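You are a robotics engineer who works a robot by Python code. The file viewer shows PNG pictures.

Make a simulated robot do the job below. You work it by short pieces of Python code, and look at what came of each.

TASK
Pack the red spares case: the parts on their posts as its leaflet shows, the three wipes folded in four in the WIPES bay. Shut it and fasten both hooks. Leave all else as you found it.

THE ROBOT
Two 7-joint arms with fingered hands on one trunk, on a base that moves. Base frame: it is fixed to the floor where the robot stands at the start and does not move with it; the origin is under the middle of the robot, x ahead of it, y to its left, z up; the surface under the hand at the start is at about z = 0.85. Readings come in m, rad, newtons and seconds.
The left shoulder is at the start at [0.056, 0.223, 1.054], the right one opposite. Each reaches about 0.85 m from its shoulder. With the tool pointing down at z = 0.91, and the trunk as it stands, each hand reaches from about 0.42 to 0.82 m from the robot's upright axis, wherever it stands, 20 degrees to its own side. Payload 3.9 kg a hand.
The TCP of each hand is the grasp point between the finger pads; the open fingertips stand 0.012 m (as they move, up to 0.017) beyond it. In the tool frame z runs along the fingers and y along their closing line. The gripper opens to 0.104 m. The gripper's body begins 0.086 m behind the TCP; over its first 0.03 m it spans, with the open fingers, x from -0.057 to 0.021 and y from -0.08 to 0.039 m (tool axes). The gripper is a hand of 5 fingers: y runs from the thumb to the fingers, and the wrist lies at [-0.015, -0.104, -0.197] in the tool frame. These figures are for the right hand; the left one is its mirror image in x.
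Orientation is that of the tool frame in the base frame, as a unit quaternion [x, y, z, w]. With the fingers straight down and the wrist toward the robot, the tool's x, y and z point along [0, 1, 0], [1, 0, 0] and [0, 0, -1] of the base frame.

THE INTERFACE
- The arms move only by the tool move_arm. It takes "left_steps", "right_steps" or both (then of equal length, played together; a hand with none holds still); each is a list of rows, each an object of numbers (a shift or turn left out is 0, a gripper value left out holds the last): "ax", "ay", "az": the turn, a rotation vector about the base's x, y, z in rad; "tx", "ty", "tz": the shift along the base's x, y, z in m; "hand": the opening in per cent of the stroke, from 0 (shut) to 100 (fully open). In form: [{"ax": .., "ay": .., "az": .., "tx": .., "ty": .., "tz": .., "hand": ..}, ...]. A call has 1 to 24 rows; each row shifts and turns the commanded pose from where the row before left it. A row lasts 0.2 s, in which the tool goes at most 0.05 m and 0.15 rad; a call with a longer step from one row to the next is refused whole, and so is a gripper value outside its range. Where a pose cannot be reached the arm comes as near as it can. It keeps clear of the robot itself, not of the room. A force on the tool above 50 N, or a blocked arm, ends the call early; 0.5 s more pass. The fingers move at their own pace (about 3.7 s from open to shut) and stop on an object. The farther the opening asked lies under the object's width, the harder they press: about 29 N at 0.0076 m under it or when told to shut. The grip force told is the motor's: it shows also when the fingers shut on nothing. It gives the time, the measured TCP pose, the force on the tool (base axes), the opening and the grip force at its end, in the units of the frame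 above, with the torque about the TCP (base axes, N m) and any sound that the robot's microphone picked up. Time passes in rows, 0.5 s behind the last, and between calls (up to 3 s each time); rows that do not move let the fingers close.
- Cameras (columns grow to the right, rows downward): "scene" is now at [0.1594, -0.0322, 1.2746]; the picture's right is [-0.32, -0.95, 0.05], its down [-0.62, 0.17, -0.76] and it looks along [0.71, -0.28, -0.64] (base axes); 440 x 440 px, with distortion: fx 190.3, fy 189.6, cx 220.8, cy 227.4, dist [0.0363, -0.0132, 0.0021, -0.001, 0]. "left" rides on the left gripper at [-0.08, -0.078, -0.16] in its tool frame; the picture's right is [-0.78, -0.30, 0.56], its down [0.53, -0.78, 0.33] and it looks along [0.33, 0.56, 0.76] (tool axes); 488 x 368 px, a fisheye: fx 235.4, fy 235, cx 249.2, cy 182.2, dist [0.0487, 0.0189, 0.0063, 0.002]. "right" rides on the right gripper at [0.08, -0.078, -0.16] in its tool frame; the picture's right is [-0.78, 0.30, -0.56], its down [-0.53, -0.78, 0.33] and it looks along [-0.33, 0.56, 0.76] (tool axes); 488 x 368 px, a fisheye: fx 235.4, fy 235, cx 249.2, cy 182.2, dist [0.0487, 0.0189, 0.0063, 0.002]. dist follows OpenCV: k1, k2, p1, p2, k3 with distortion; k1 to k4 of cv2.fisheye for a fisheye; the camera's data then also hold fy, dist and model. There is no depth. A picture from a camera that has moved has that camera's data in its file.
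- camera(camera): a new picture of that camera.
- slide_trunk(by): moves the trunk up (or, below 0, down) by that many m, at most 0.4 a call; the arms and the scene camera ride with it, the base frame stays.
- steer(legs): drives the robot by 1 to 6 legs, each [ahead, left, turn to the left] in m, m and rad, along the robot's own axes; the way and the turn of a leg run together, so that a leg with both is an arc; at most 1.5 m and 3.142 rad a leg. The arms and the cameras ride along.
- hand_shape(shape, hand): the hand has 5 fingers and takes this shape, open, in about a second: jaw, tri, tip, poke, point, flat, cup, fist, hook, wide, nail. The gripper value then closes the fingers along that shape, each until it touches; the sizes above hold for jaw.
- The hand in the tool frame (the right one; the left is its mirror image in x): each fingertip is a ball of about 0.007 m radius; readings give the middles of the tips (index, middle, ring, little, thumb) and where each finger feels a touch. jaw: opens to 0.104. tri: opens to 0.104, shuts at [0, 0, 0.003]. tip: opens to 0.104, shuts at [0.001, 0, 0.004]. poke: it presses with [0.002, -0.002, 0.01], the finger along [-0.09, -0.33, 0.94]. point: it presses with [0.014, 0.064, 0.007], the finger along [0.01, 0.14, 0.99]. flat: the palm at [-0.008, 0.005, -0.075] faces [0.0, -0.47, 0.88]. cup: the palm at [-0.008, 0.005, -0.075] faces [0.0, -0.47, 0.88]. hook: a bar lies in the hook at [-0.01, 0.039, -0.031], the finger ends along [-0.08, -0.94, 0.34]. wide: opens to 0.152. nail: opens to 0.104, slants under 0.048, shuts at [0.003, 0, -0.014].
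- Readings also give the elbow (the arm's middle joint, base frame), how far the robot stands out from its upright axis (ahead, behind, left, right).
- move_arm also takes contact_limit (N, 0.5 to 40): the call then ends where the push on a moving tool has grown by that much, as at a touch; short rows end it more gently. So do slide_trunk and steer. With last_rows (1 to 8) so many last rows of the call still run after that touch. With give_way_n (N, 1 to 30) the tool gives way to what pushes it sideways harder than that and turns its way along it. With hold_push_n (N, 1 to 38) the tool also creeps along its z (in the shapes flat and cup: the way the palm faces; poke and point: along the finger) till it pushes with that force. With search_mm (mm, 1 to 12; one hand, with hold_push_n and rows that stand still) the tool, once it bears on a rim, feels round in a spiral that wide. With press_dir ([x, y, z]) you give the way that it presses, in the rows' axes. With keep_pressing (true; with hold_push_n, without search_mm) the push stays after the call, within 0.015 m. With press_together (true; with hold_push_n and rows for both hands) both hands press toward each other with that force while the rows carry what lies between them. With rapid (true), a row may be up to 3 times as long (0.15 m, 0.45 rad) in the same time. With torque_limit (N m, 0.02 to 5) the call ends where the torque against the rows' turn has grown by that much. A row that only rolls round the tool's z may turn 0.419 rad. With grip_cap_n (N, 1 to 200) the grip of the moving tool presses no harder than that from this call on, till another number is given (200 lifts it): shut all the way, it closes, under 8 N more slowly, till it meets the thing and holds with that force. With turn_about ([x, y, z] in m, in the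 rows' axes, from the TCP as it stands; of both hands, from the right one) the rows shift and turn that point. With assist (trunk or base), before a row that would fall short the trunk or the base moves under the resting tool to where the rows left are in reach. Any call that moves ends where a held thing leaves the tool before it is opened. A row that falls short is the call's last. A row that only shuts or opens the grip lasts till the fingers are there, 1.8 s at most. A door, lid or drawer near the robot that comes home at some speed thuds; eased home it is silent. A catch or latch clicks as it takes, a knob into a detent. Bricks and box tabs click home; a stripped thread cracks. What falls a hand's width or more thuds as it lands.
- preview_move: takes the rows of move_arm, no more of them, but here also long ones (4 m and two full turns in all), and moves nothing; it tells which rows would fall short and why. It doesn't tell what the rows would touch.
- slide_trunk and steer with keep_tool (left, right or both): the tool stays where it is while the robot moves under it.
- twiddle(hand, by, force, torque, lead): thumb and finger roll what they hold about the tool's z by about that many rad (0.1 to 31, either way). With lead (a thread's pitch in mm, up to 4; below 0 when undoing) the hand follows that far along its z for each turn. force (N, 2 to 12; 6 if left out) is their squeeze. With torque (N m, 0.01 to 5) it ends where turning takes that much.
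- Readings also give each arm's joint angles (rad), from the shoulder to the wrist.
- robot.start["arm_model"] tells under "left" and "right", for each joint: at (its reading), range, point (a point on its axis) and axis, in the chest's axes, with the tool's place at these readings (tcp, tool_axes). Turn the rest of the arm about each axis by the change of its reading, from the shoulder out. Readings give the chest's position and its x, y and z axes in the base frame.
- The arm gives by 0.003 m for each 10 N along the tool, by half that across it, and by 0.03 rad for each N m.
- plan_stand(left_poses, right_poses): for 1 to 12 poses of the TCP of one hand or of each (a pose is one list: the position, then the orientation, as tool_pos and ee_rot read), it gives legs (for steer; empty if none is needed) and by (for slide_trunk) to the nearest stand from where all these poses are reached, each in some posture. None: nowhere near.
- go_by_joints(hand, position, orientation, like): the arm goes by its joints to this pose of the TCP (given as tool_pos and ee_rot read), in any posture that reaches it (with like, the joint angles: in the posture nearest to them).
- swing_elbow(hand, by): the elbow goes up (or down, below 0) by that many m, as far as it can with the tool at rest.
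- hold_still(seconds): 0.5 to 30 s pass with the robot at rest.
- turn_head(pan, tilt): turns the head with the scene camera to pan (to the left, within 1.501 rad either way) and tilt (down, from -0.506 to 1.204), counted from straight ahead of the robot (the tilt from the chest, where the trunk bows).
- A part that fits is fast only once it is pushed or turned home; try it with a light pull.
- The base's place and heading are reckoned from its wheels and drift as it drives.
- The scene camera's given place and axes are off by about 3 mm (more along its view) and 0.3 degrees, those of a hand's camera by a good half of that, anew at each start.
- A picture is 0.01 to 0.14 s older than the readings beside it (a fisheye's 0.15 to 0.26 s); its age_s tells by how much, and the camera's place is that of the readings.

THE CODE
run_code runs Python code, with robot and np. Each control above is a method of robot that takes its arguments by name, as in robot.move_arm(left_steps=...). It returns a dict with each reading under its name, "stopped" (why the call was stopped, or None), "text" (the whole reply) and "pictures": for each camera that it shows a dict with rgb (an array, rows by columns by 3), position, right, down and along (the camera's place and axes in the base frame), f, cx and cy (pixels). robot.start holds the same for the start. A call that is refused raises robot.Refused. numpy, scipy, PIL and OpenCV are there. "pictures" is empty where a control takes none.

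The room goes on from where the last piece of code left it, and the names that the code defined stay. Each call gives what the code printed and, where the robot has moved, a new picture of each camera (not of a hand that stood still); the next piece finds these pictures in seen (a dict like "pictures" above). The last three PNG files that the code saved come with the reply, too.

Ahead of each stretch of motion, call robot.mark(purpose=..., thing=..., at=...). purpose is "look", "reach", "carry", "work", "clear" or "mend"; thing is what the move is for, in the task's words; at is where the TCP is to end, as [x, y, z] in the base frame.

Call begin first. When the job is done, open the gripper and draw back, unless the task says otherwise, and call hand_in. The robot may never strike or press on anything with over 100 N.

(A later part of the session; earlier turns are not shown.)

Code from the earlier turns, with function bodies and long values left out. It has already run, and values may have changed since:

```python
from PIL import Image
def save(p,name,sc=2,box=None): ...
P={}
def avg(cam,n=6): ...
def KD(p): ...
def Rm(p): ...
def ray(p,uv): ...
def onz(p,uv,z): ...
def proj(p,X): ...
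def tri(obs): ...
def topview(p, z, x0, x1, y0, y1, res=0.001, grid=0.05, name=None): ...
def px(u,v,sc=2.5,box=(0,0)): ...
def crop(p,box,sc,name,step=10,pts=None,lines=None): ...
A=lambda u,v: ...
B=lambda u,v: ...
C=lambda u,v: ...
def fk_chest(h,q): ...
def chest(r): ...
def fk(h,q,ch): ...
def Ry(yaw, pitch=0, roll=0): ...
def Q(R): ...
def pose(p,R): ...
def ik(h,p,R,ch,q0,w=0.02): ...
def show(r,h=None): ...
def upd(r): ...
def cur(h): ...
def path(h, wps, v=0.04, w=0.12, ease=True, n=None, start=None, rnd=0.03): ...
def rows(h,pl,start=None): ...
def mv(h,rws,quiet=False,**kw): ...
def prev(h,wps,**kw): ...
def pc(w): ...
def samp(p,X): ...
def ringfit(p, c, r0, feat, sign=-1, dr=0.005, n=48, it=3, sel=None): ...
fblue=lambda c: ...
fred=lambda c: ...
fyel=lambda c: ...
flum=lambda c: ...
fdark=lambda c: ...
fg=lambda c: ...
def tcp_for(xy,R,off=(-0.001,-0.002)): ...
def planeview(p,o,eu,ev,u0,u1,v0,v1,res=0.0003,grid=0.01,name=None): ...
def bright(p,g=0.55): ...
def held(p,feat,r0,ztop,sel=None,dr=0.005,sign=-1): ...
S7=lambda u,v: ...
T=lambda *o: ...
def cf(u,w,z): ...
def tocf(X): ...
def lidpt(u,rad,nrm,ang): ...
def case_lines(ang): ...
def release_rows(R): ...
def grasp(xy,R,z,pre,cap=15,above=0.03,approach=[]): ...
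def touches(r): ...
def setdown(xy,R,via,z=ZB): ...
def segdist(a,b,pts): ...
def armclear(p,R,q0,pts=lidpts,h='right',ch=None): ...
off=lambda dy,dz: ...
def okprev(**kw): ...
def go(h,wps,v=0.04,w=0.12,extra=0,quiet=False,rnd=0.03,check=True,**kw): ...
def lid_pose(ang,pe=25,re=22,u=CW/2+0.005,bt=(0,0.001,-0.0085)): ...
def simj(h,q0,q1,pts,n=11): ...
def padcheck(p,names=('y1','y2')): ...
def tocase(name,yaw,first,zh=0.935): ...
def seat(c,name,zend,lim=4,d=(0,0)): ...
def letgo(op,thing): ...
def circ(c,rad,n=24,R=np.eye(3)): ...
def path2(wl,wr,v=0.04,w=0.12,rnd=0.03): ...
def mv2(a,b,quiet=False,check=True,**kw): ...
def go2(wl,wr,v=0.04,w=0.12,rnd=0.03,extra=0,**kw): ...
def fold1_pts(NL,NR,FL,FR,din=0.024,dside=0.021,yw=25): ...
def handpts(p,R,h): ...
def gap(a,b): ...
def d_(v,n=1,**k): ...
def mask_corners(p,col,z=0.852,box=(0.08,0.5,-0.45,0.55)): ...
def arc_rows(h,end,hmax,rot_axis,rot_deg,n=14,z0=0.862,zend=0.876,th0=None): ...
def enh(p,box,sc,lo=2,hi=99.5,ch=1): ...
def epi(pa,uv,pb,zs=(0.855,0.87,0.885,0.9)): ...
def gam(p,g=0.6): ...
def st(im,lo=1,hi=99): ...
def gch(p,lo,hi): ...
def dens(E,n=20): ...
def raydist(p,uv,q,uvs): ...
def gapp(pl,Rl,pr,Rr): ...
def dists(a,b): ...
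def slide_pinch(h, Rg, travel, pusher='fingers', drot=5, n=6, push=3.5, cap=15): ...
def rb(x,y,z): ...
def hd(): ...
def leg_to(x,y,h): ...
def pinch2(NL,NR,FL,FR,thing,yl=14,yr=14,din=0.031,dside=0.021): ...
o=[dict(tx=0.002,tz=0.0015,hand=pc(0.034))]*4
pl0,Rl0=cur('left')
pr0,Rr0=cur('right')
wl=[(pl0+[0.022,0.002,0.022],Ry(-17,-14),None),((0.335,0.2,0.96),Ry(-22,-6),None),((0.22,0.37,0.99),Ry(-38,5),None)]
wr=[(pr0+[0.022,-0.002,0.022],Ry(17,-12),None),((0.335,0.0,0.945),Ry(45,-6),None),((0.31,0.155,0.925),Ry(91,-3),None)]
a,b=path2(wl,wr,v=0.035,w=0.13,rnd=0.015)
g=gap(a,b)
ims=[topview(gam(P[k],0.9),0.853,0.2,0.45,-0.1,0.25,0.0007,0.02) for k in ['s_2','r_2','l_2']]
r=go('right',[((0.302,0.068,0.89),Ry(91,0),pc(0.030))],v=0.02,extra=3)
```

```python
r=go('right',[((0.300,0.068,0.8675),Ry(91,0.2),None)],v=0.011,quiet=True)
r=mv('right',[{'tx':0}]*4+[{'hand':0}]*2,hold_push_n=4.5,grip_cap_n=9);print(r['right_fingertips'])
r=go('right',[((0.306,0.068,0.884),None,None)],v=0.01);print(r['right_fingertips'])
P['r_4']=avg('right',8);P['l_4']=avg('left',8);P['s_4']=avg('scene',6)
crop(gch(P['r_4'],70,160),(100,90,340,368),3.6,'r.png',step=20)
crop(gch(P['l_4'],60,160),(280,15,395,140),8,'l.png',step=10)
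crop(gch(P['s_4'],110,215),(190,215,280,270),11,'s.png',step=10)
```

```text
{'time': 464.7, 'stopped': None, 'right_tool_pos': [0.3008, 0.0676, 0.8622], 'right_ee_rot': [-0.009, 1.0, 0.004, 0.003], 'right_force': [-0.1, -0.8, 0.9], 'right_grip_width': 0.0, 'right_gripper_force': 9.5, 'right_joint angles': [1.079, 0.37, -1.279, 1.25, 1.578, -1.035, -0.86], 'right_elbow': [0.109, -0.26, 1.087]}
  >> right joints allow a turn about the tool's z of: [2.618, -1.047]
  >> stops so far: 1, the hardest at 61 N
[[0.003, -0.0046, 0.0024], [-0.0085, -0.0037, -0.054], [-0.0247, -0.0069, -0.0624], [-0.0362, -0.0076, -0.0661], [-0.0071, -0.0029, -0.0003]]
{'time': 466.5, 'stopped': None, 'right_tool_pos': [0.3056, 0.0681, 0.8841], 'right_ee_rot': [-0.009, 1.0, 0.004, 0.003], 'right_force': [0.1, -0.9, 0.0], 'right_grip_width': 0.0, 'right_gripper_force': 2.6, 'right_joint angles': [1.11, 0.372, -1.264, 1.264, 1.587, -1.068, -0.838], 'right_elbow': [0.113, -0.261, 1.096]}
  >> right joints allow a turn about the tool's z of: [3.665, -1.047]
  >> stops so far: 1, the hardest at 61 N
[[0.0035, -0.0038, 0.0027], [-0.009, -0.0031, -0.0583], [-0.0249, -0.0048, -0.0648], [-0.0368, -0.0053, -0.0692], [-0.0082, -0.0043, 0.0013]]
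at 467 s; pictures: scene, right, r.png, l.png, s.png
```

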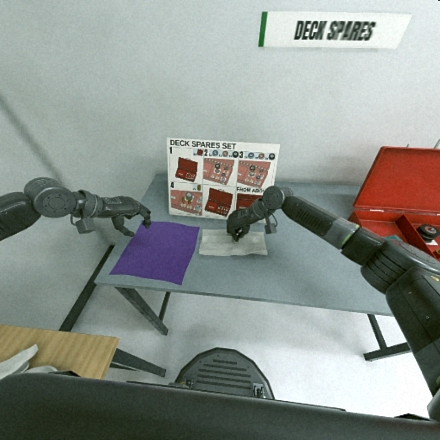

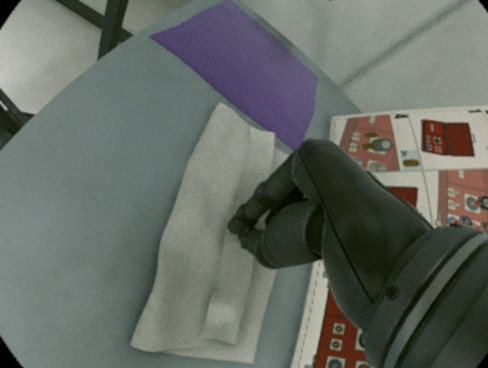

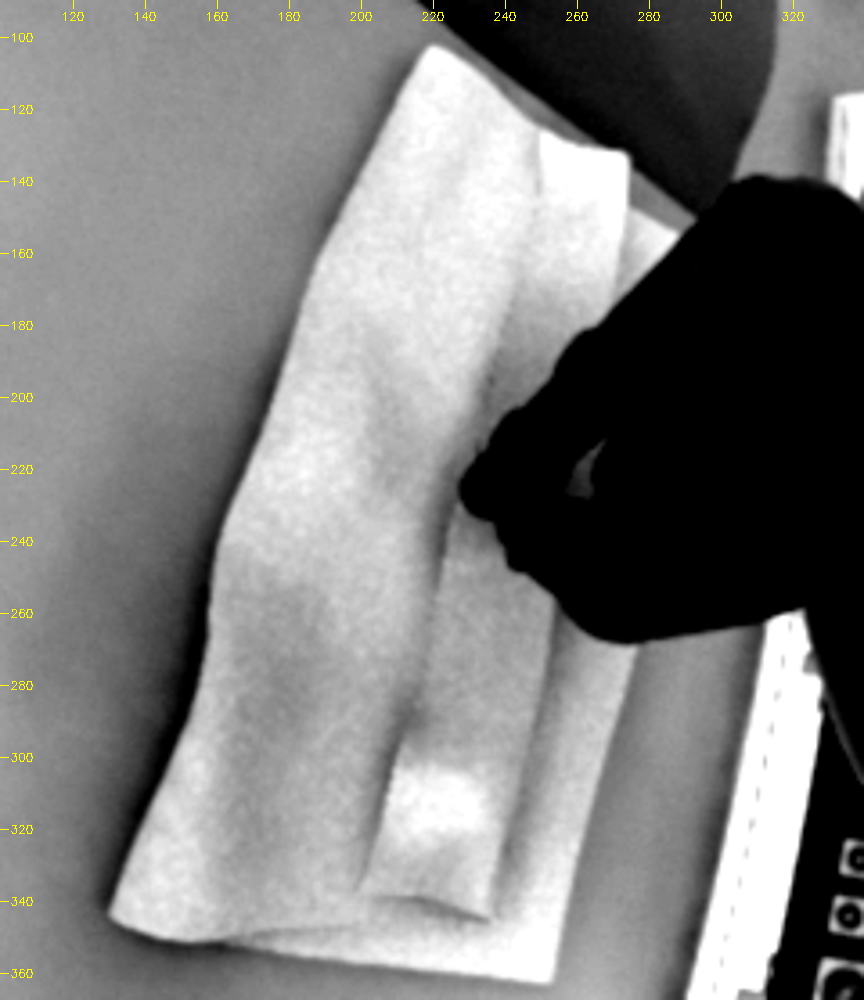

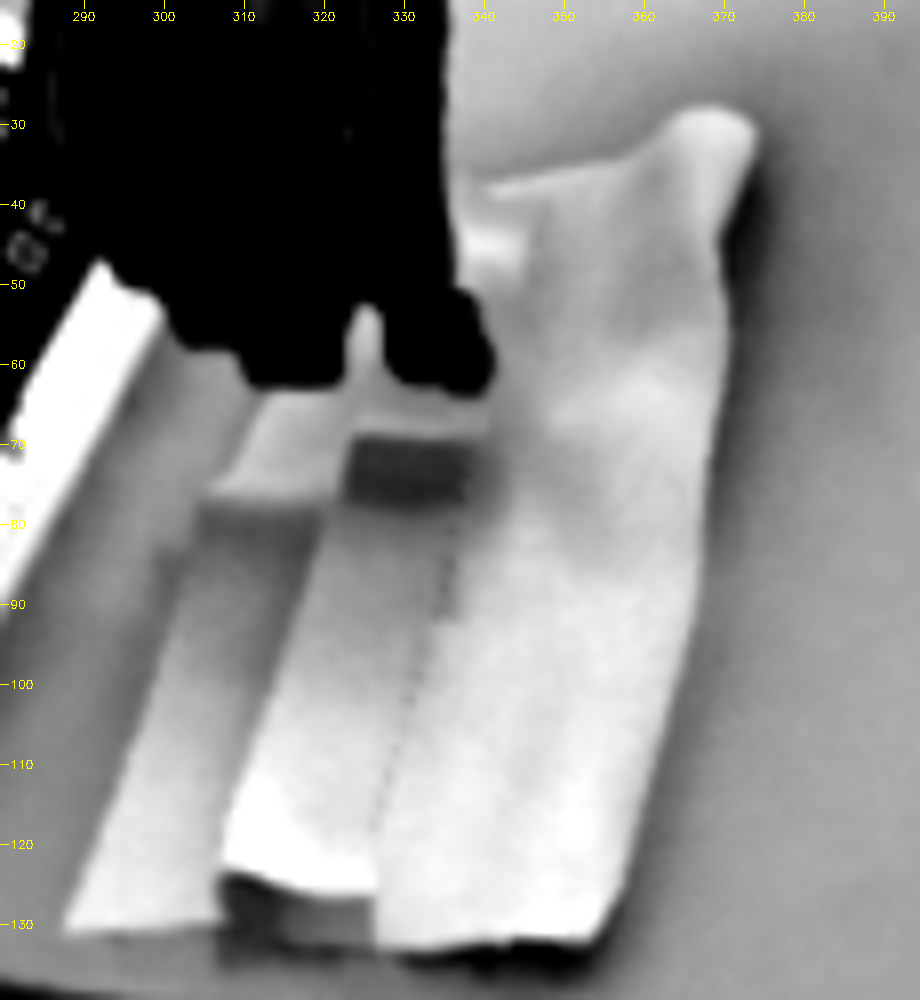

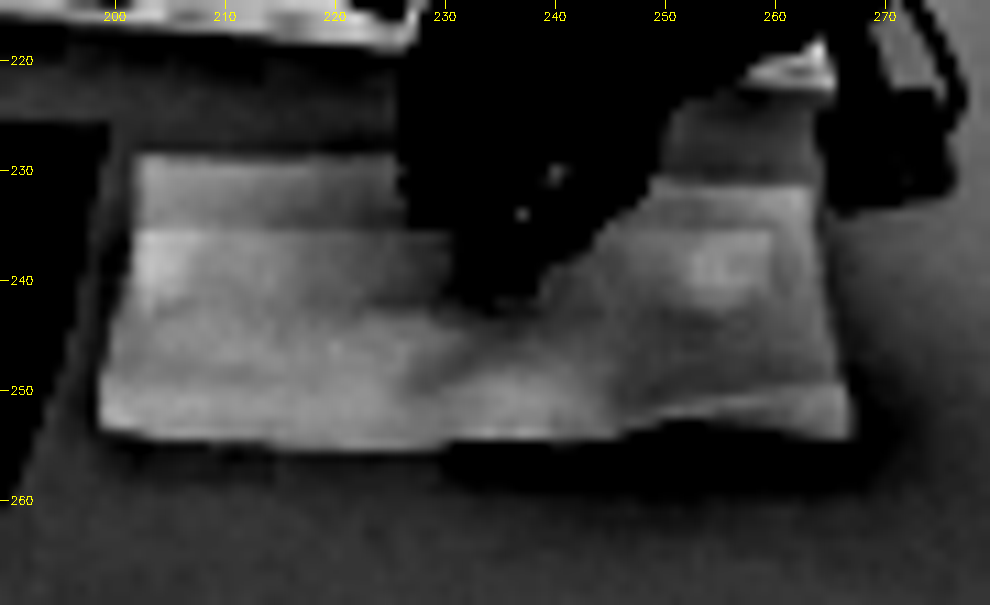

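```python
ims=[topview(gam(P[k],0.9),0.854,0.2,0.45,-0.1,0.25,0.0007,0.02) for k in ['s_4','r_4','l_4']]
Image.fromarray(np.hstack(ims)).save('a.png')
print(onz(P['r_4'],np.array([(219,102),(204,130),(187,165),(160,240),(152,295),(140,320),(130,344),(253,362)]),0.855).round(4))
print(onz(P['l_4'],np.array([(354,132),(288,131),(374,31)]),0.855).round(4))
```

```text
[[ 0.2345  0.1984  0.855 ]
 [ 0.2386  0.1496  0.855 ]
 [ 0.2433  0.1029  0.855 ]
 [ 0.2548  0.0304  0.855 ]
 [ 0.2682 -0.0108  0.855 ]
 [ 0.2679 -0.0316  0.855 ]
 [ 0.2684 -0.0508  0.855 ]
 [ 0.3771 -0.0351  0.855 ]]
[[ 0.2358  0.1912  0.855 ]
 [ 0.3524  0.208   0.855 ]
 [ 0.2678 -0.0504  0.855 ]]
at 467 s; pictures: a.png
```

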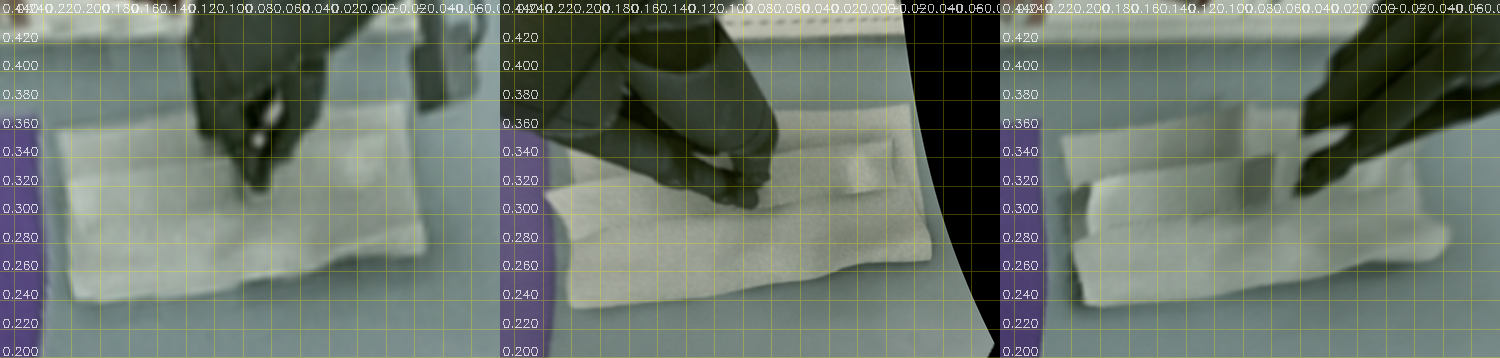

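```python
robot.mark(purpose='mend',thing='white wipe',at=[0.278,-0.019,0.863])
RL,RR=Ry(-9,0.5),Ry(23,0.8);pL=np.array([0.249,0.1665]);pR=np.array([0.278,-0.019])
a,b=path2([((0.225,0.30,0.97),Ry(-28,3),pc(0.030))],[((0.295,0.03,0.925),Ry(65,0),None)],v=0.035,w=0.14)
assert gap(a,b).min()>0.01
r=mv2(a,b,quiet=True)
r=upd(robot.hand_shape(shape='tri',hand='right'));print(r['right_grip_width'])
a,b=path2([(np.r_[pL,0.905],RL,pc(0.030))],[(np.r_[pR,0.905],RR,pc(0.030))],v=0.018,w=0.08)
g=gap(a,b);print(g);assert g.min()>0.01
r=mv2(a+[{'tx':0}]*2,b+[{'tx':0}]*2);print(r['left_fingertips'],r['right_fingertips'])
P['r_5']=avg('right',6);P['l_5']=avg('left',6)
ims=[topview(gam(P[k],0.9),0.854,0.2,0.45,-0.1,0.25,0.0007,0.02) for k in ['r_5','l_5']]
Image.fromarray(np.hstack(ims)).save('a.png')
```

```text
0.0976
[0.198 0.189 0.175 0.152 0.129 0.107 0.085 0.063 0.041 0.025 0.018]
{'time': 473.5, 'stopped': None, 'left_tool_pos': [0.249, 0.1668, 0.9051], 'left_ee_rot': [0.761, 0.649, 0.002, 0.004], 'left_force': [-0.2, 0.4, -0.2], 'left_grip_width': 0.0288, 'left_gripper_force': 0.0, 'left_joint angles': [0.918, 0.663, -1.216, 2.014, 0.515, -1.356, 1.038], 'left_elbow': [0.013, 0.469, 1.071], 'right_tool_pos': [0.2782, -0.019, 0.905], 'right_ee_rot': [0.553, 0.833, 0.007, 0.004], 'right_force': [0.2, -0.9, 0.3], 'right_grip_width': 0.0306, 'right_gripper_force': 0.0, 'right_joint angles': [0.965, 0.67, -1.237, 1.932, 0.609, -1.211, 0.878], 'right_elbow': [0.06, -0.351, 1.082]}
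  >> left joints allow a turn about the tool's z of: [3.84, -0.873]
  >> right joints allow a turn about the tool's z of: [2.269, -3.491]
  >> stops so far: 1, the hardest at 61 N
[[-0.0074, 0.022, 0.0034], [0.0087, 0.0216, 0.0037], [0.0256, -0.0067, -0.0555], [0.036, -0.0077, -0.0613], [-0.0002, -0.0232, 0.0028]] [[0.0087, 0.022, 0.0038], [-0.0088, 0.0223, 0.0028], [-0.0243, -0.0057, -0.0547], [-0.0363, -0.0079, -0.0619], [0.0005, -0.0225, 0.0036]]
at 474 s; pictures: scene, right, left, a.png
```

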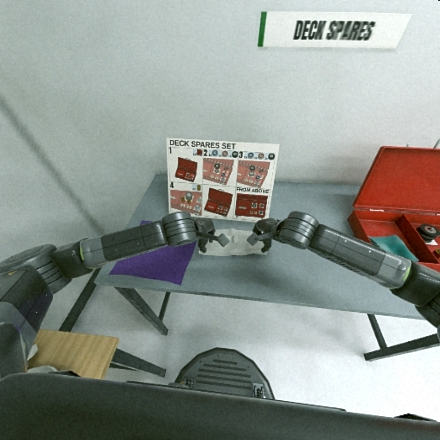

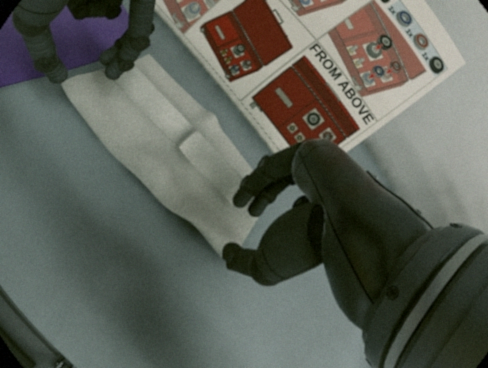

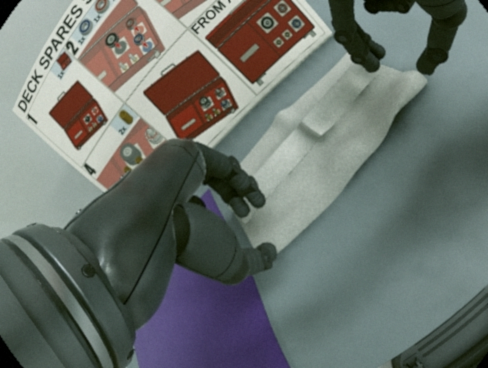

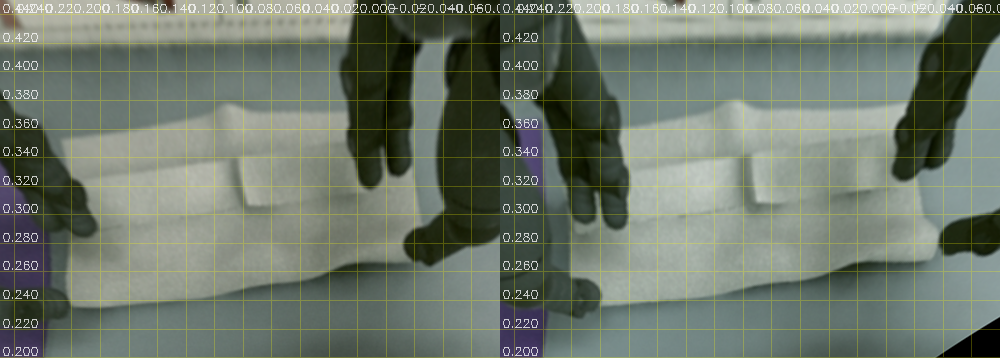

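```python
a,b=path2([(np.r_[pL,0.8655],RL,None)],[(np.r_[pR,0.8655],RR,None)],v=0.016)
r=mv2(a,b,quiet=True)
ey=np.array([-0.15,0.99,0]);out=[]
for R_,s in ((RL,-1),(RR,1)):
    u=R_[:,1].copy();u[2]=0;u/=np.linalg.norm(u);e=ey*s
    out.append([{'tx':0}]*4+d_(u*0.009+e*0.001,4,hand=0)+[{'hand':0}]*2)
r=mv2(out[0],out[1],check=False,hold_push_n=5,grip_cap_n=10);print(r['left_fingertips'],r['right_fingertips'])
pl0,_=cur('left');pr0,_=cur('right')
a,b=path2([(pl0+[0.008,0,0.035],RL,None)],[(pr0+[0.004,0,0.035],RR,None)],v=0.016)
r=mv2(a,b);print(r['left_fingertips'],r['right_fingertips'])
P['r_6']=avg('right',6);P['l_6']=avg('left',6)
save(gam(P['r_6'],1),'r.png',2);save(gam(P['l_6'],1),'l.png',2)
```

```text
{'time': 477.4, 'stopped': None, 'left_tool_pos': [0.2583, 0.164, 0.8634], 'left_ee_rot': [0.762, 0.648, 0.005, 0.001], 'left_force': [-1.0, -0.2, 4.9], 'left_grip_width': 0.0, 'left_gripper_force': 9.9, 'left_joint angles': [0.859, 0.627, -1.244, 1.909, 0.44, -1.267, 1.026], 'left_elbow': [0.008, 0.459, 1.054], 'right_tool_pos': [0.2861, -0.0139, 0.8635], 'right_ee_rot': [0.553, 0.833, 0.004, 0.005], 'right_force': [0.8, -0.2, 6.2], 'right_grip_width': 0.0, 'right_gripper_force': 7.2, 'right_joint angles': [0.92, 0.63, -1.279, 1.827, 0.545, -1.126, 0.874], 'right_elbow': [0.058, -0.34, 1.067]}
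  >> left joints allow a turn about the tool's z of: [3.665, -1.047]
  >> right joints allow a turn about the tool's z of: [2.443, -3.316]
  >> stops so far: 1, the hardest at 61 N
[[-0.0092, 0.0014, 0.0034], [0.0087, 0.0027, 0.0033], [0.0256, -0.0067, -0.0555], [0.036, -0.0077, -0.0613], [0.0007, -0.0073, 0.0044]] [[0.0102, 0.0021, 0.0037], [-0.0077, 0.0015, 0.0037], [-0.0243, -0.0057, -0.0547], [-0.0363, -0.0079, -0.0619], [0.0007, -0.0133, 0.0039]]
{'time': 479.1, 'stopped': None, 'left_tool_pos': [0.2665, 0.1641, 0.8956], 'left_ee_rot': [0.759, 0.651, 0.001, 0.003], 'left_force': [-0.3, 0.0, -0.2], 'left_grip_width': 0.0, 'left_gripper_force': 3.4, 'left_joint angles': [0.909, 0.625, -1.203, 1.934, 0.51, -1.326, 1.007], 'left_elbow': [0.017, 0.459, 1.065], 'right_tool_pos': [0.2892, -0.0141, 0.8947], 'right_ee_rot': [0.549, 0.836, 0.007, 0.004], 'right_force': [0.1, -0.7, 0.4], 'right_grip_width': 0.0, 'right_gripper_force': 10.4, 'right_joint angles': [0.965, 0.644, -1.246, 1.871, 0.609, -1.175, 0.852], 'right_elbow': [0.063, -0.344, 1.079]}
  >> left joints allow a turn about the tool's z of: [3.665, -2.094]
  >> right joints allow a turn about the tool's z of: [2.269, -3.316]
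  >> stops so far: 1, the hardest at 61 N
[[-0.0096, 0.0045, 0.0042], [0.0084, 0.0028, 0.004], [0.0246, -0.0065, -0.0616], [0.0361, -0.0069, -0.0681], [0.0003, -0.0042, 0.0033]] [[0.0103, 0.001, 0.0046], [-0.0094, 0.0032, 0.003], [-0.0249, -0.0047, -0.065], [-0.0365, -0.0047, -0.0701], [-0.0009, -0.0093, 0.0033]]
at 479 s; pictures: scene, right, left, r.png, l.png
```

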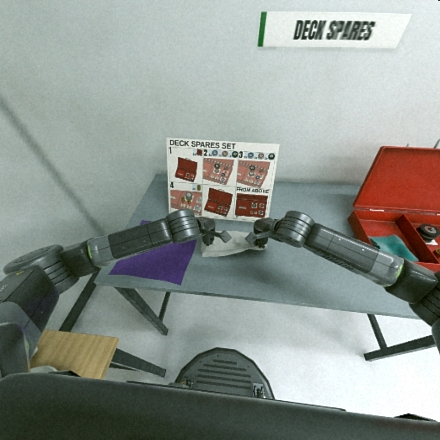

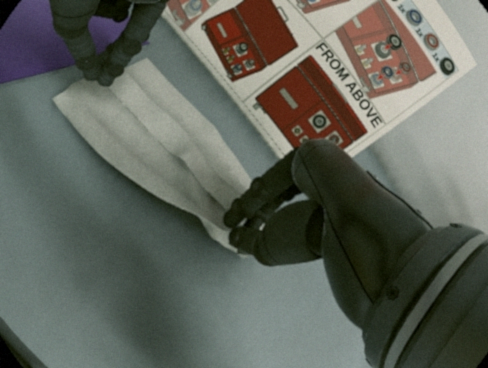

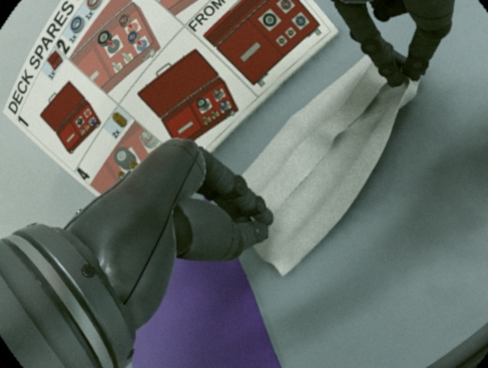

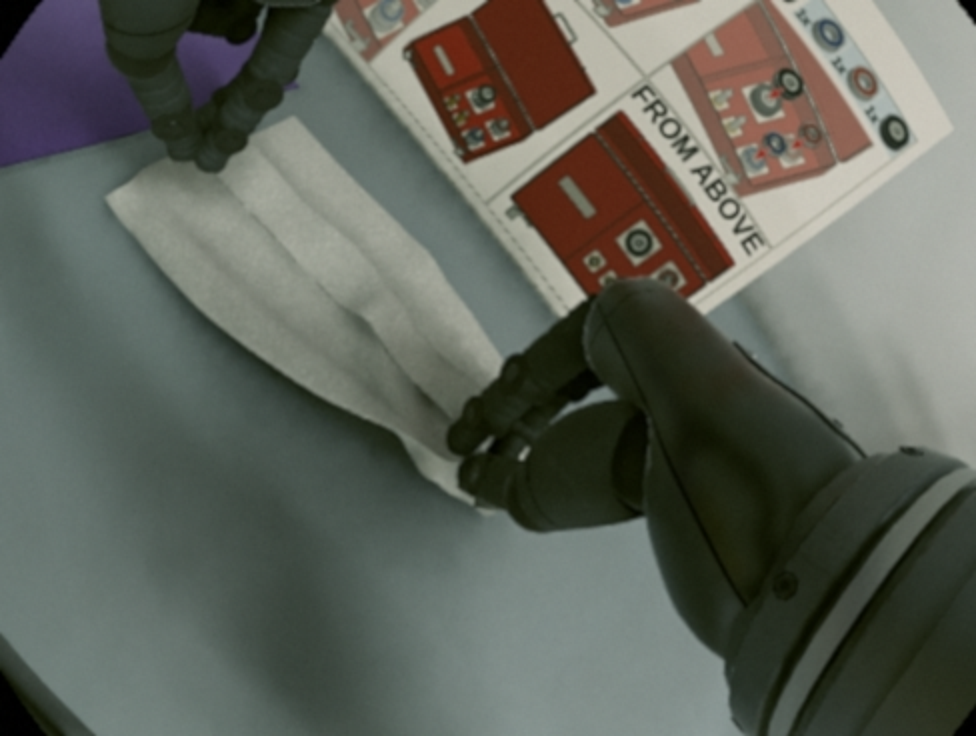

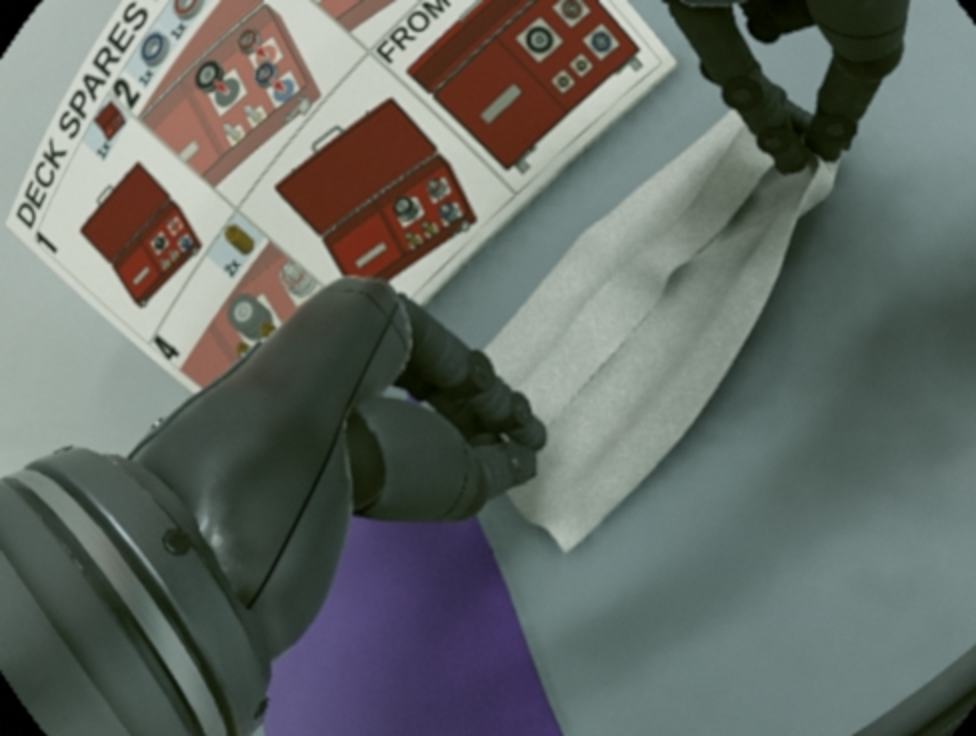

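```python
print(tri([(P['r_6'],(53,100)),(P['l_6'],(283,276))]))
print(onz(P['r_6'],np.array([(146,58),(110,77),(70,90),(72,124),(92,148),(112,89),(135,115)]),0.854).round(4))
ims=[topview(gam(P[k],0.9),0.854,0.2,0.45,-0.1,0.25,0.0007,0.02) for k in ['r_6','l_6']]
Image.fromarray(np.hstack(ims)).save('a.png')
```

```text
(array([0.2278, 0.1802, 0.8541]), [array([-0.1,  0.1]), array([-0.1, -0.1])])
[[0.3453 0.1977 0.854 ]
 [0.2914 0.1844 0.854 ]
 [0.2471 0.1845 0.854 ]
 [0.2326 0.1481 0.854 ]
 [0.2369 0.1179 0.854 ]
 [0.2857 0.1687 0.854 ]
 [0.2909 0.1303 0.854 ]]
at 479 s; pictures: a.png
```

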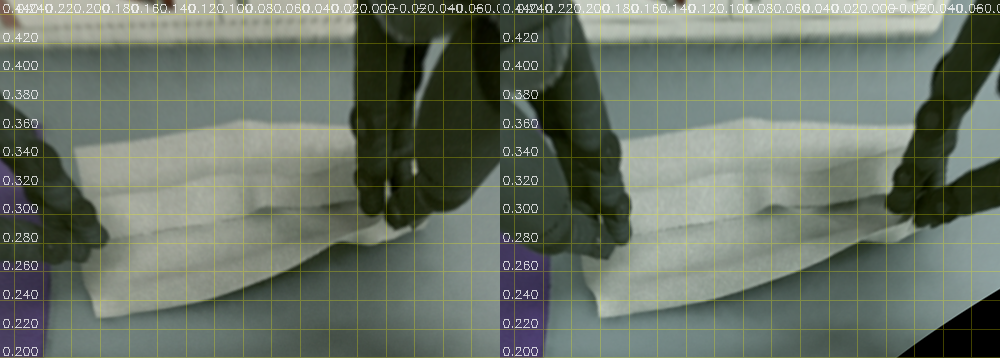

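```python
robot.mark(purpose='mend',thing='white wipe',at=[0.252,0.155,0.863])
RL=Ry(-82,-0.3)
rw=rows('left',path('left',[((0.255,0.158,0.90),Ry(-60,0),pc(0.035)),((0.2515,0.155,0.885),RL,None),((0.2515,0.155,0.865),RL,None)],v=0.014,w=0.14,rnd=0.008))
g=gap(rw,[{'tx':0}]*len(rw));print(g);assert g.min()>0.01
r=mv('left',rw,quiet=True)
u=RL[:,1].copy();u[2]=0
r=mv('left',[{'tx':0}]*4+d_(u*0.011,5,hand=0)+[{'hand':0}]*2,hold_push_n=5.5,grip_cap_n=12);print(r['left_fingertips'])
P['r_7']=avg('right',6);P['l_7']=avg('left',6)
crop(P['r_7'],(20,20,280,280),3.8,'r.png',step=20);save(P['l_7'],'l.png',2)
```

```text
[0.017 0.03  0.043 0.057 0.071 0.084 0.096 0.102 0.101 0.101 0.102 0.104 0.104]
{'time': 485.1, 'stopped': None, 'left_tool_pos': [0.254, 0.143, 0.8638], 'left_ee_rot': [0.997, 0.071, 0.001, 0.002], 'left_force': [-0.3, 0.7, 5.6], 'left_grip_width': 0.0, 'left_gripper_force': 12.2, 'left_joint angles': [1.031, 0.623, -1.295, 1.548, 1.553, -0.983, -0.742], 'left_elbow': [0.036, 0.459, 1.091]}
  >> left joints allow a turn about the tool's z of: [2.443, -2.269]
  >> stops so far: 1, the hardest at 61 N
[[-0.009, 0.0029, 0.004], [0.0089, 0.003, 0.0038], [0.0249, -0.0077, -0.0559], [0.0361, -0.0082, -0.0625], [0.0016, -0.013, 0.0038]]
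at 486 s; pictures: scene, left, r.png, l.png
```

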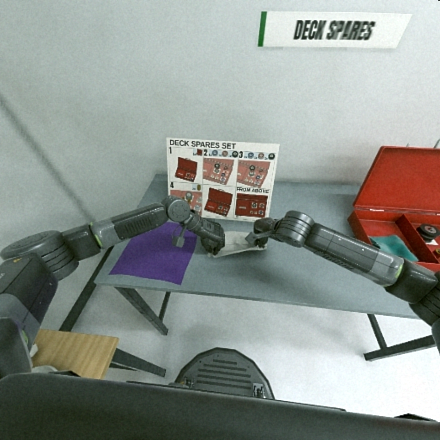

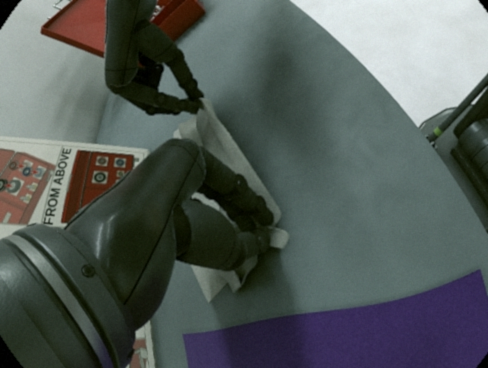

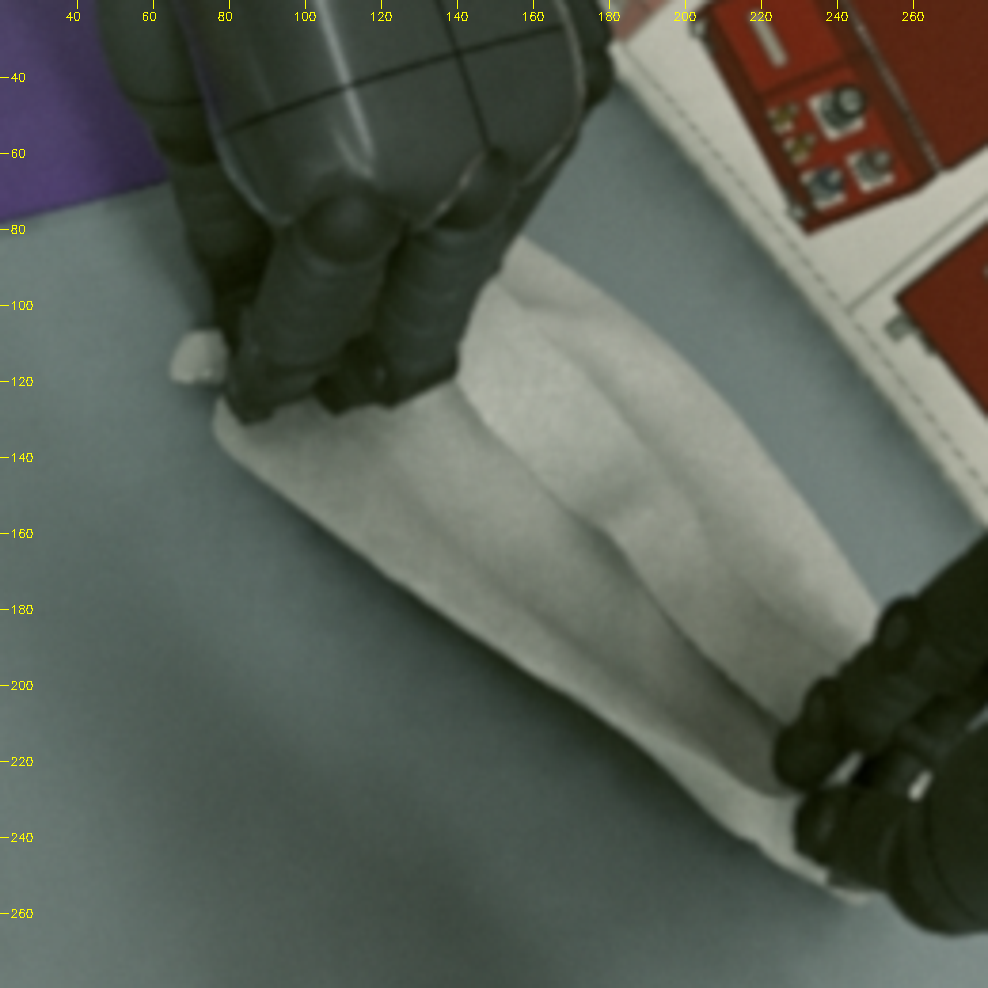

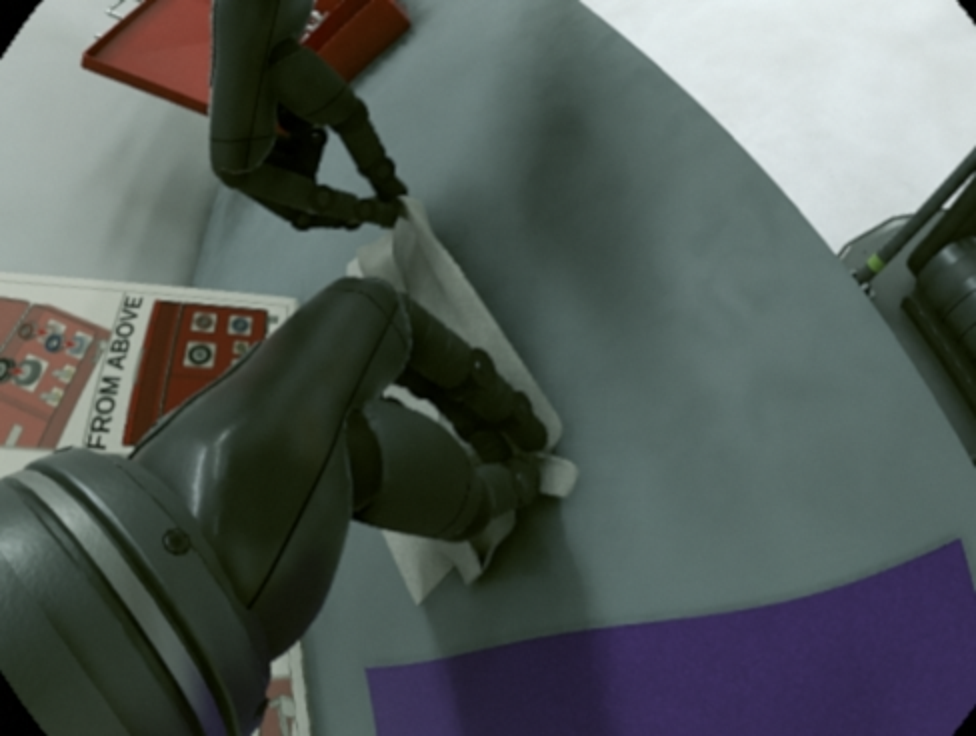

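```python
robot.mark(purpose='mend',thing='white wipe',at=[0.31,-0.015,0.99])
a,b=path2([((0.292,0.143,0.99),RL,None)],[((0.312,-0.014,0.99),RR,None)],v=0.028)
print(gap(a,b),dists(a,b));assert gap(a,b).min()>0.01
r=mv2(a,b);print(r['left_fingertips'],r['right_fingertips'])
P['r_8']=avg('right',6);P['l_8']=avg('left',6);P['s_8']=avg('scene',6)
save(gam(P['r_8'],0.8),'r.png',2);save(gam(P['l_8'],0.8),'l.png',2);crop(P['s_8'],(180,190,290,280),9,'s.png',step=20)
```

```text
[0.092 0.09  0.088 0.086 0.085 0.084 0.083] [0.163 0.162 0.161 0.16  0.159 0.158 0.158]
{'time': 487.5, 'stopped': None, 'left_tool_pos': [0.291, 0.1439, 0.9873], 'left_ee_rot': [0.998, 0.066, -0.002, -0.008], 'left_force': [-0.1, 0.0, -0.7], 'left_grip_width': 0.0, 'left_gripper_force': 12.0, 'left_joint angles': [1.25, 0.576, -1.201, 1.501, 1.663, -1.223, -0.674], 'left_elbow': [0.069, 0.448, 1.146], 'right_tool_pos': [0.3122, -0.014, 0.9903], 'right_ee_rot': [0.553, 0.833, 0.004, 0.0], 'right_force': [0.1, -0.7, -0.1], 'right_grip_width': 0.0, 'right_gripper_force': 9.7, 'right_joint angles': [1.155, 0.625, -1.166, 1.869, 0.82, -1.332, 0.796], 'right_elbow': [0.091, -0.337, 1.124]}
  >> left joints allow a turn about the tool's z of: [2.269, -3.491]
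  >> right joints allow a turn about the tool's z of: [2.443, -3.316]
  >> stops so far: 1, the hardest at 61 N
[[-0.0092, 0.0024, 0.0043], [0.0089, 0.003, 0.0038], [0.025, -0.0037, -0.0654], [0.0373, -0.0053, -0.0712], [0.0004, -0.01, 0.0031]] [[0.0103, 0.001, 0.0046], [-0.0094, 0.0032, 0.003], [-0.0248, -0.0049, -0.0663], [-0.0365, -0.0047, -0.0701], [-0.0009, -0.0093, 0.0033]]
at 489 s; pictures: scene, right, left, r.png, l.png, s.png
```

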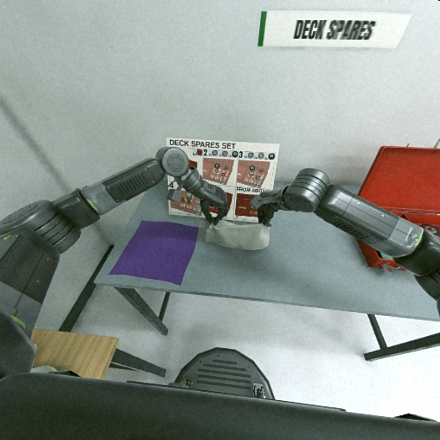

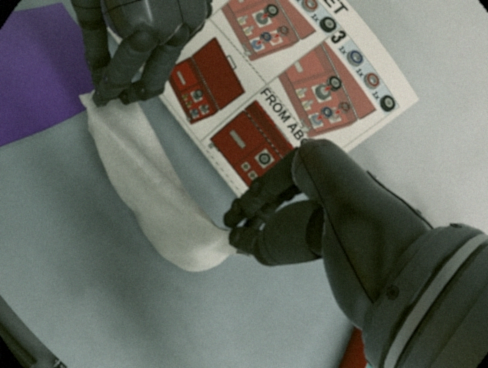

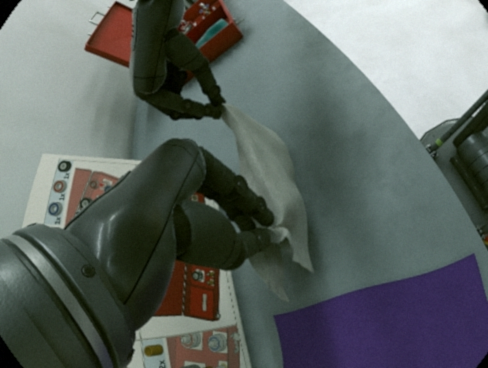

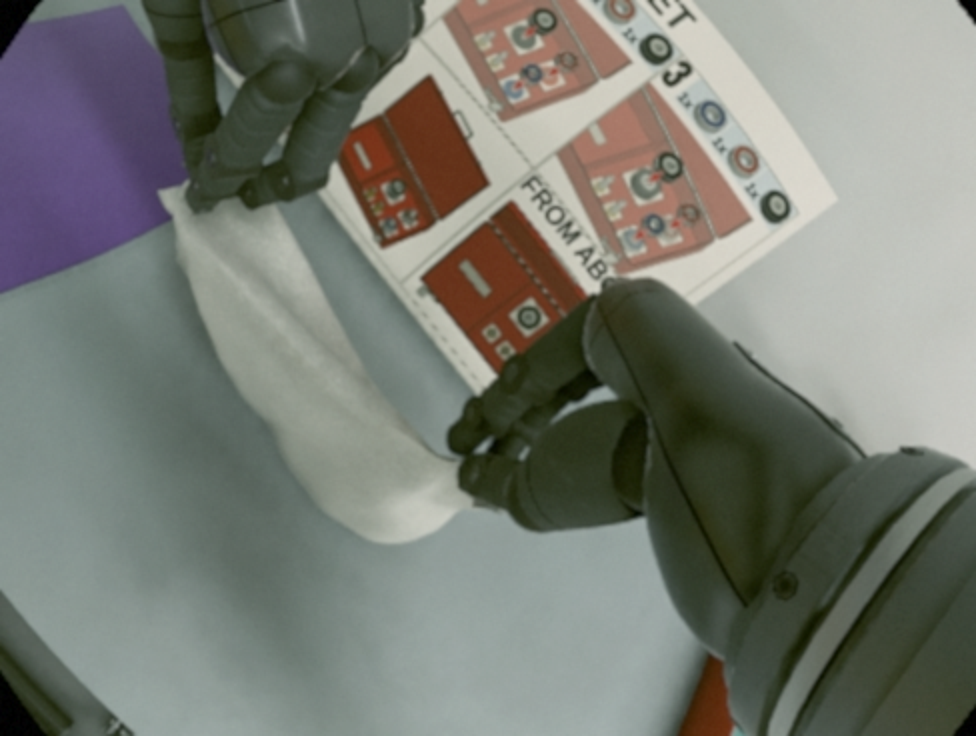

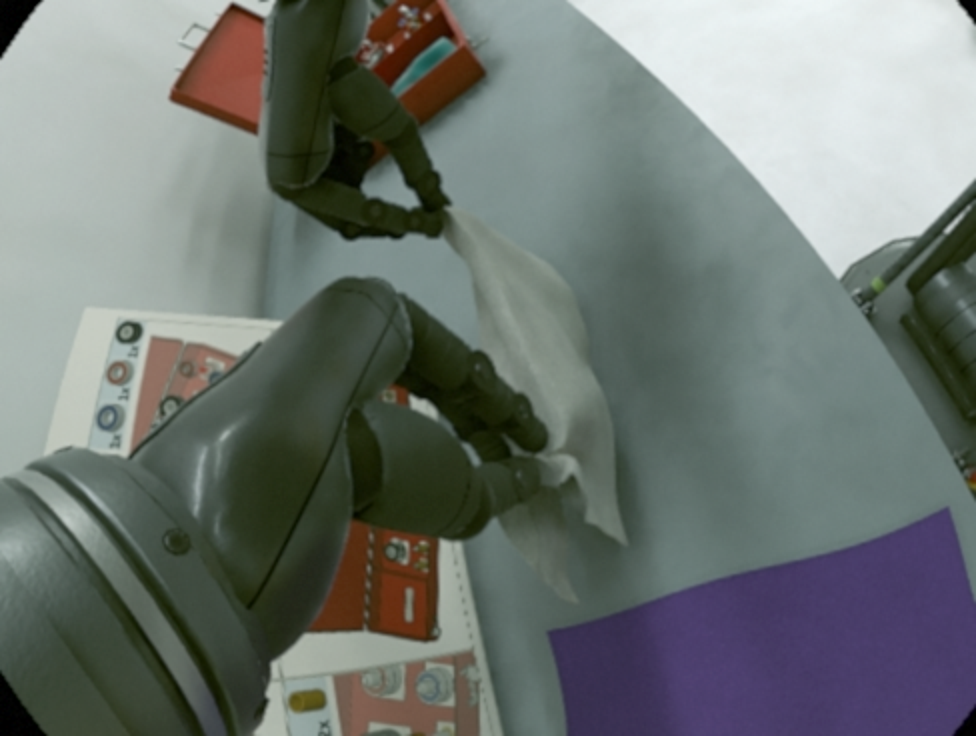

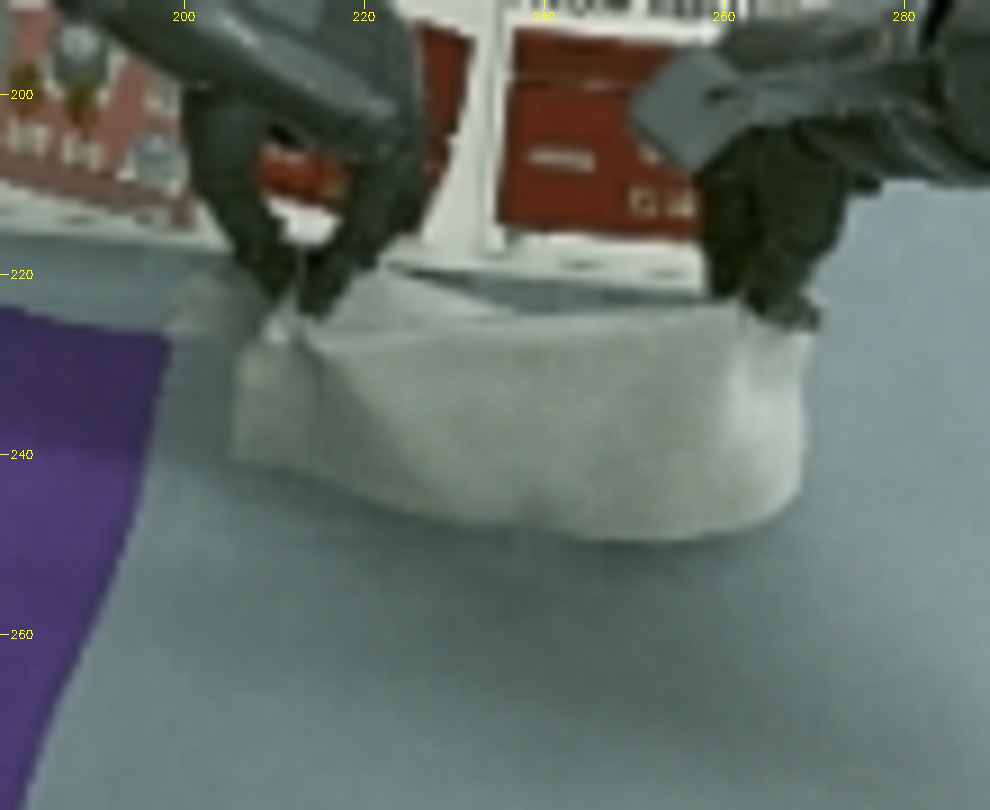

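```python
print(tri([(P['l_8'],(288,301)),(P['s_8'],(198,226.5))]))
print(tri([(P['l_8'],(313,272)),(P['s_8'],(205,240.5))]))
P['l_8']=avg('left',14)
crop(gch(P['l_8'],50,130),(215,90,335,315),4.5,'l.png',step=20)
crop(gch(P['r_8'],70,170),(60,70,270,290),4.5,'r.png',step=20)
```

```text
(array([0.3066, 0.2081, 0.9253]), [array([-0.8, -0.6]), array([-0.2,  0.2])])
(array([0.2921, 0.1828, 0.8666]), [array([-0.2, -0.1]), array([-0.1,  0. ])])
at 489 s; pictures: l.png, r.png
```

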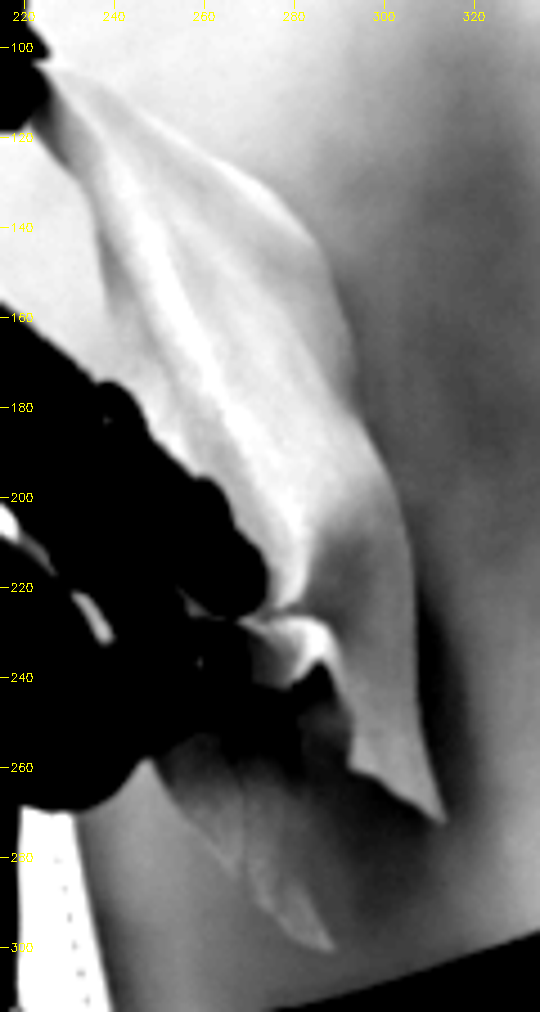

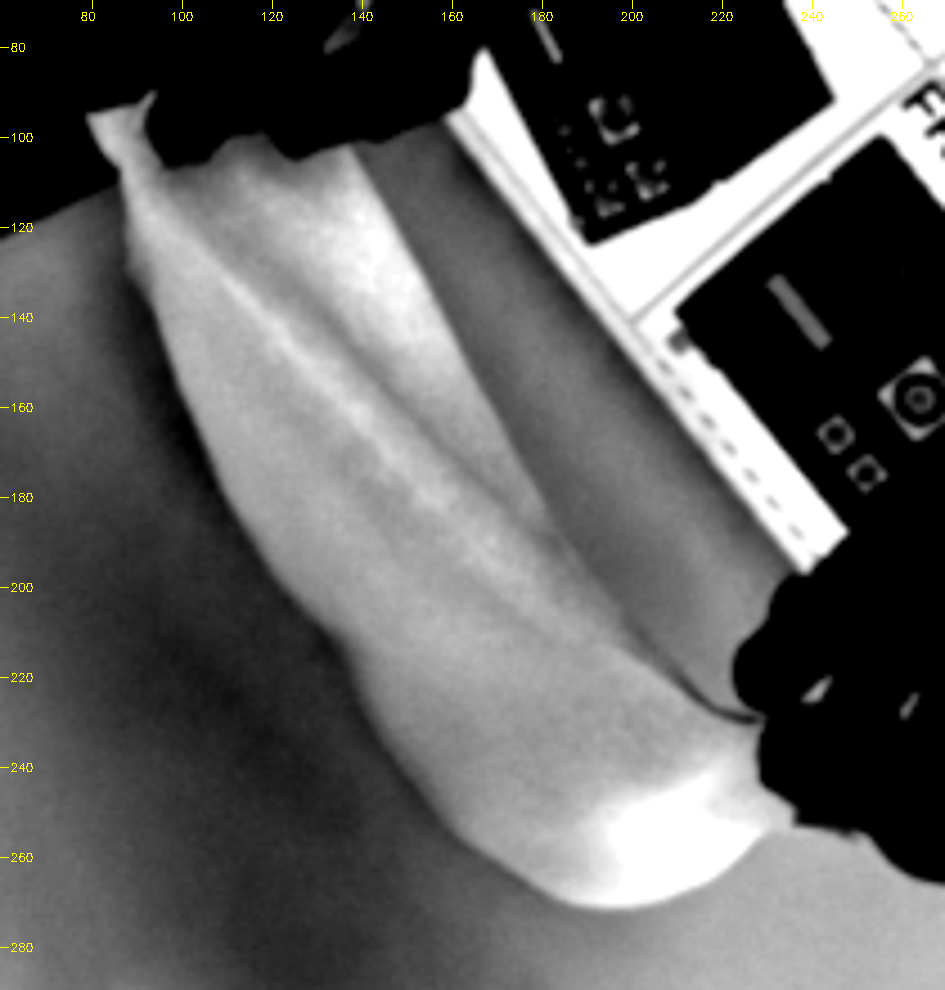

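```python
robot.mark(purpose='mend',thing='white wipe',at=[0.232,-0.016,0.865])
wl=[((0.272,0.143,0.965),None,None),((0.243,0.142,0.92),None,None),((0.226,0.141,0.882),None,None),((0.223,0.141,0.866),None,None)]
wr=[((0.288,-0.015,0.965),None,None),((0.255,-0.016,0.92),None,None),((0.235,-0.017,0.882),None,None),((0.231,-0.017,0.866),None,None)]
a,b=path2(wl,wr,v=0.02,rnd=0.015);print(gap(a,b).min(),dists(a,b).max())
r=mv2(a,b)
P['r_9']=avg('right',6);P['l_9']=avg('left',6);P['s_9']=avg('scene',6)
save(gam(P['r_9'],0.8),'r.png',2);save(gam(P['l_9'],0.8),'l.png',2)
ims=[topview(gam(P[k],0.9),0.854,0.17,0.42,-0.1,0.25,0.0007,0.02) for k in ['s_9','r_9','l_9']]
Image.fromarray(np.hstack(ims)).save('a.png')
```

```text
0.081 0.159
{'time': 491.1, 'stopped': None, 'left_tool_pos': [0.2237, 0.1406, 0.8677], 'left_ee_rot': [0.998, 0.067, -0.001, -0.006], 'left_force': [0.5, -0.5, 4.4], 'left_grip_width': 0.0, 'left_gripper_force': 12.0, 'left_joint angles': [1.009, 0.667, -1.3, 1.677, 1.489, -0.984, -0.646], 'left_elbow': [0.025, 0.471, 1.091], 'right_tool_pos': [0.2308, -0.0168, 0.867], 'right_ee_rot': [0.553, 0.833, 0.005, 0.001], 'right_force': [0.3, -0.3, 2.5], 'right_grip_width': 0.0, 'right_gripper_force': 10.0, 'right_joint angles': [0.866, 0.698, -1.304, 2.028, 0.468, -1.21, 0.986], 'right_elbow': [0.039, -0.359, 1.064]}
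  >> left joints allow a turn about the tool's z of: [2.618, -2.094]
  >> right joints allow a turn about the tool's z of: [1.047, -3.84]
  >> stops so far: 1, the hardest at 61 N
at 491 s; pictures: scene, right, left, r.png, l.png, a.png
```

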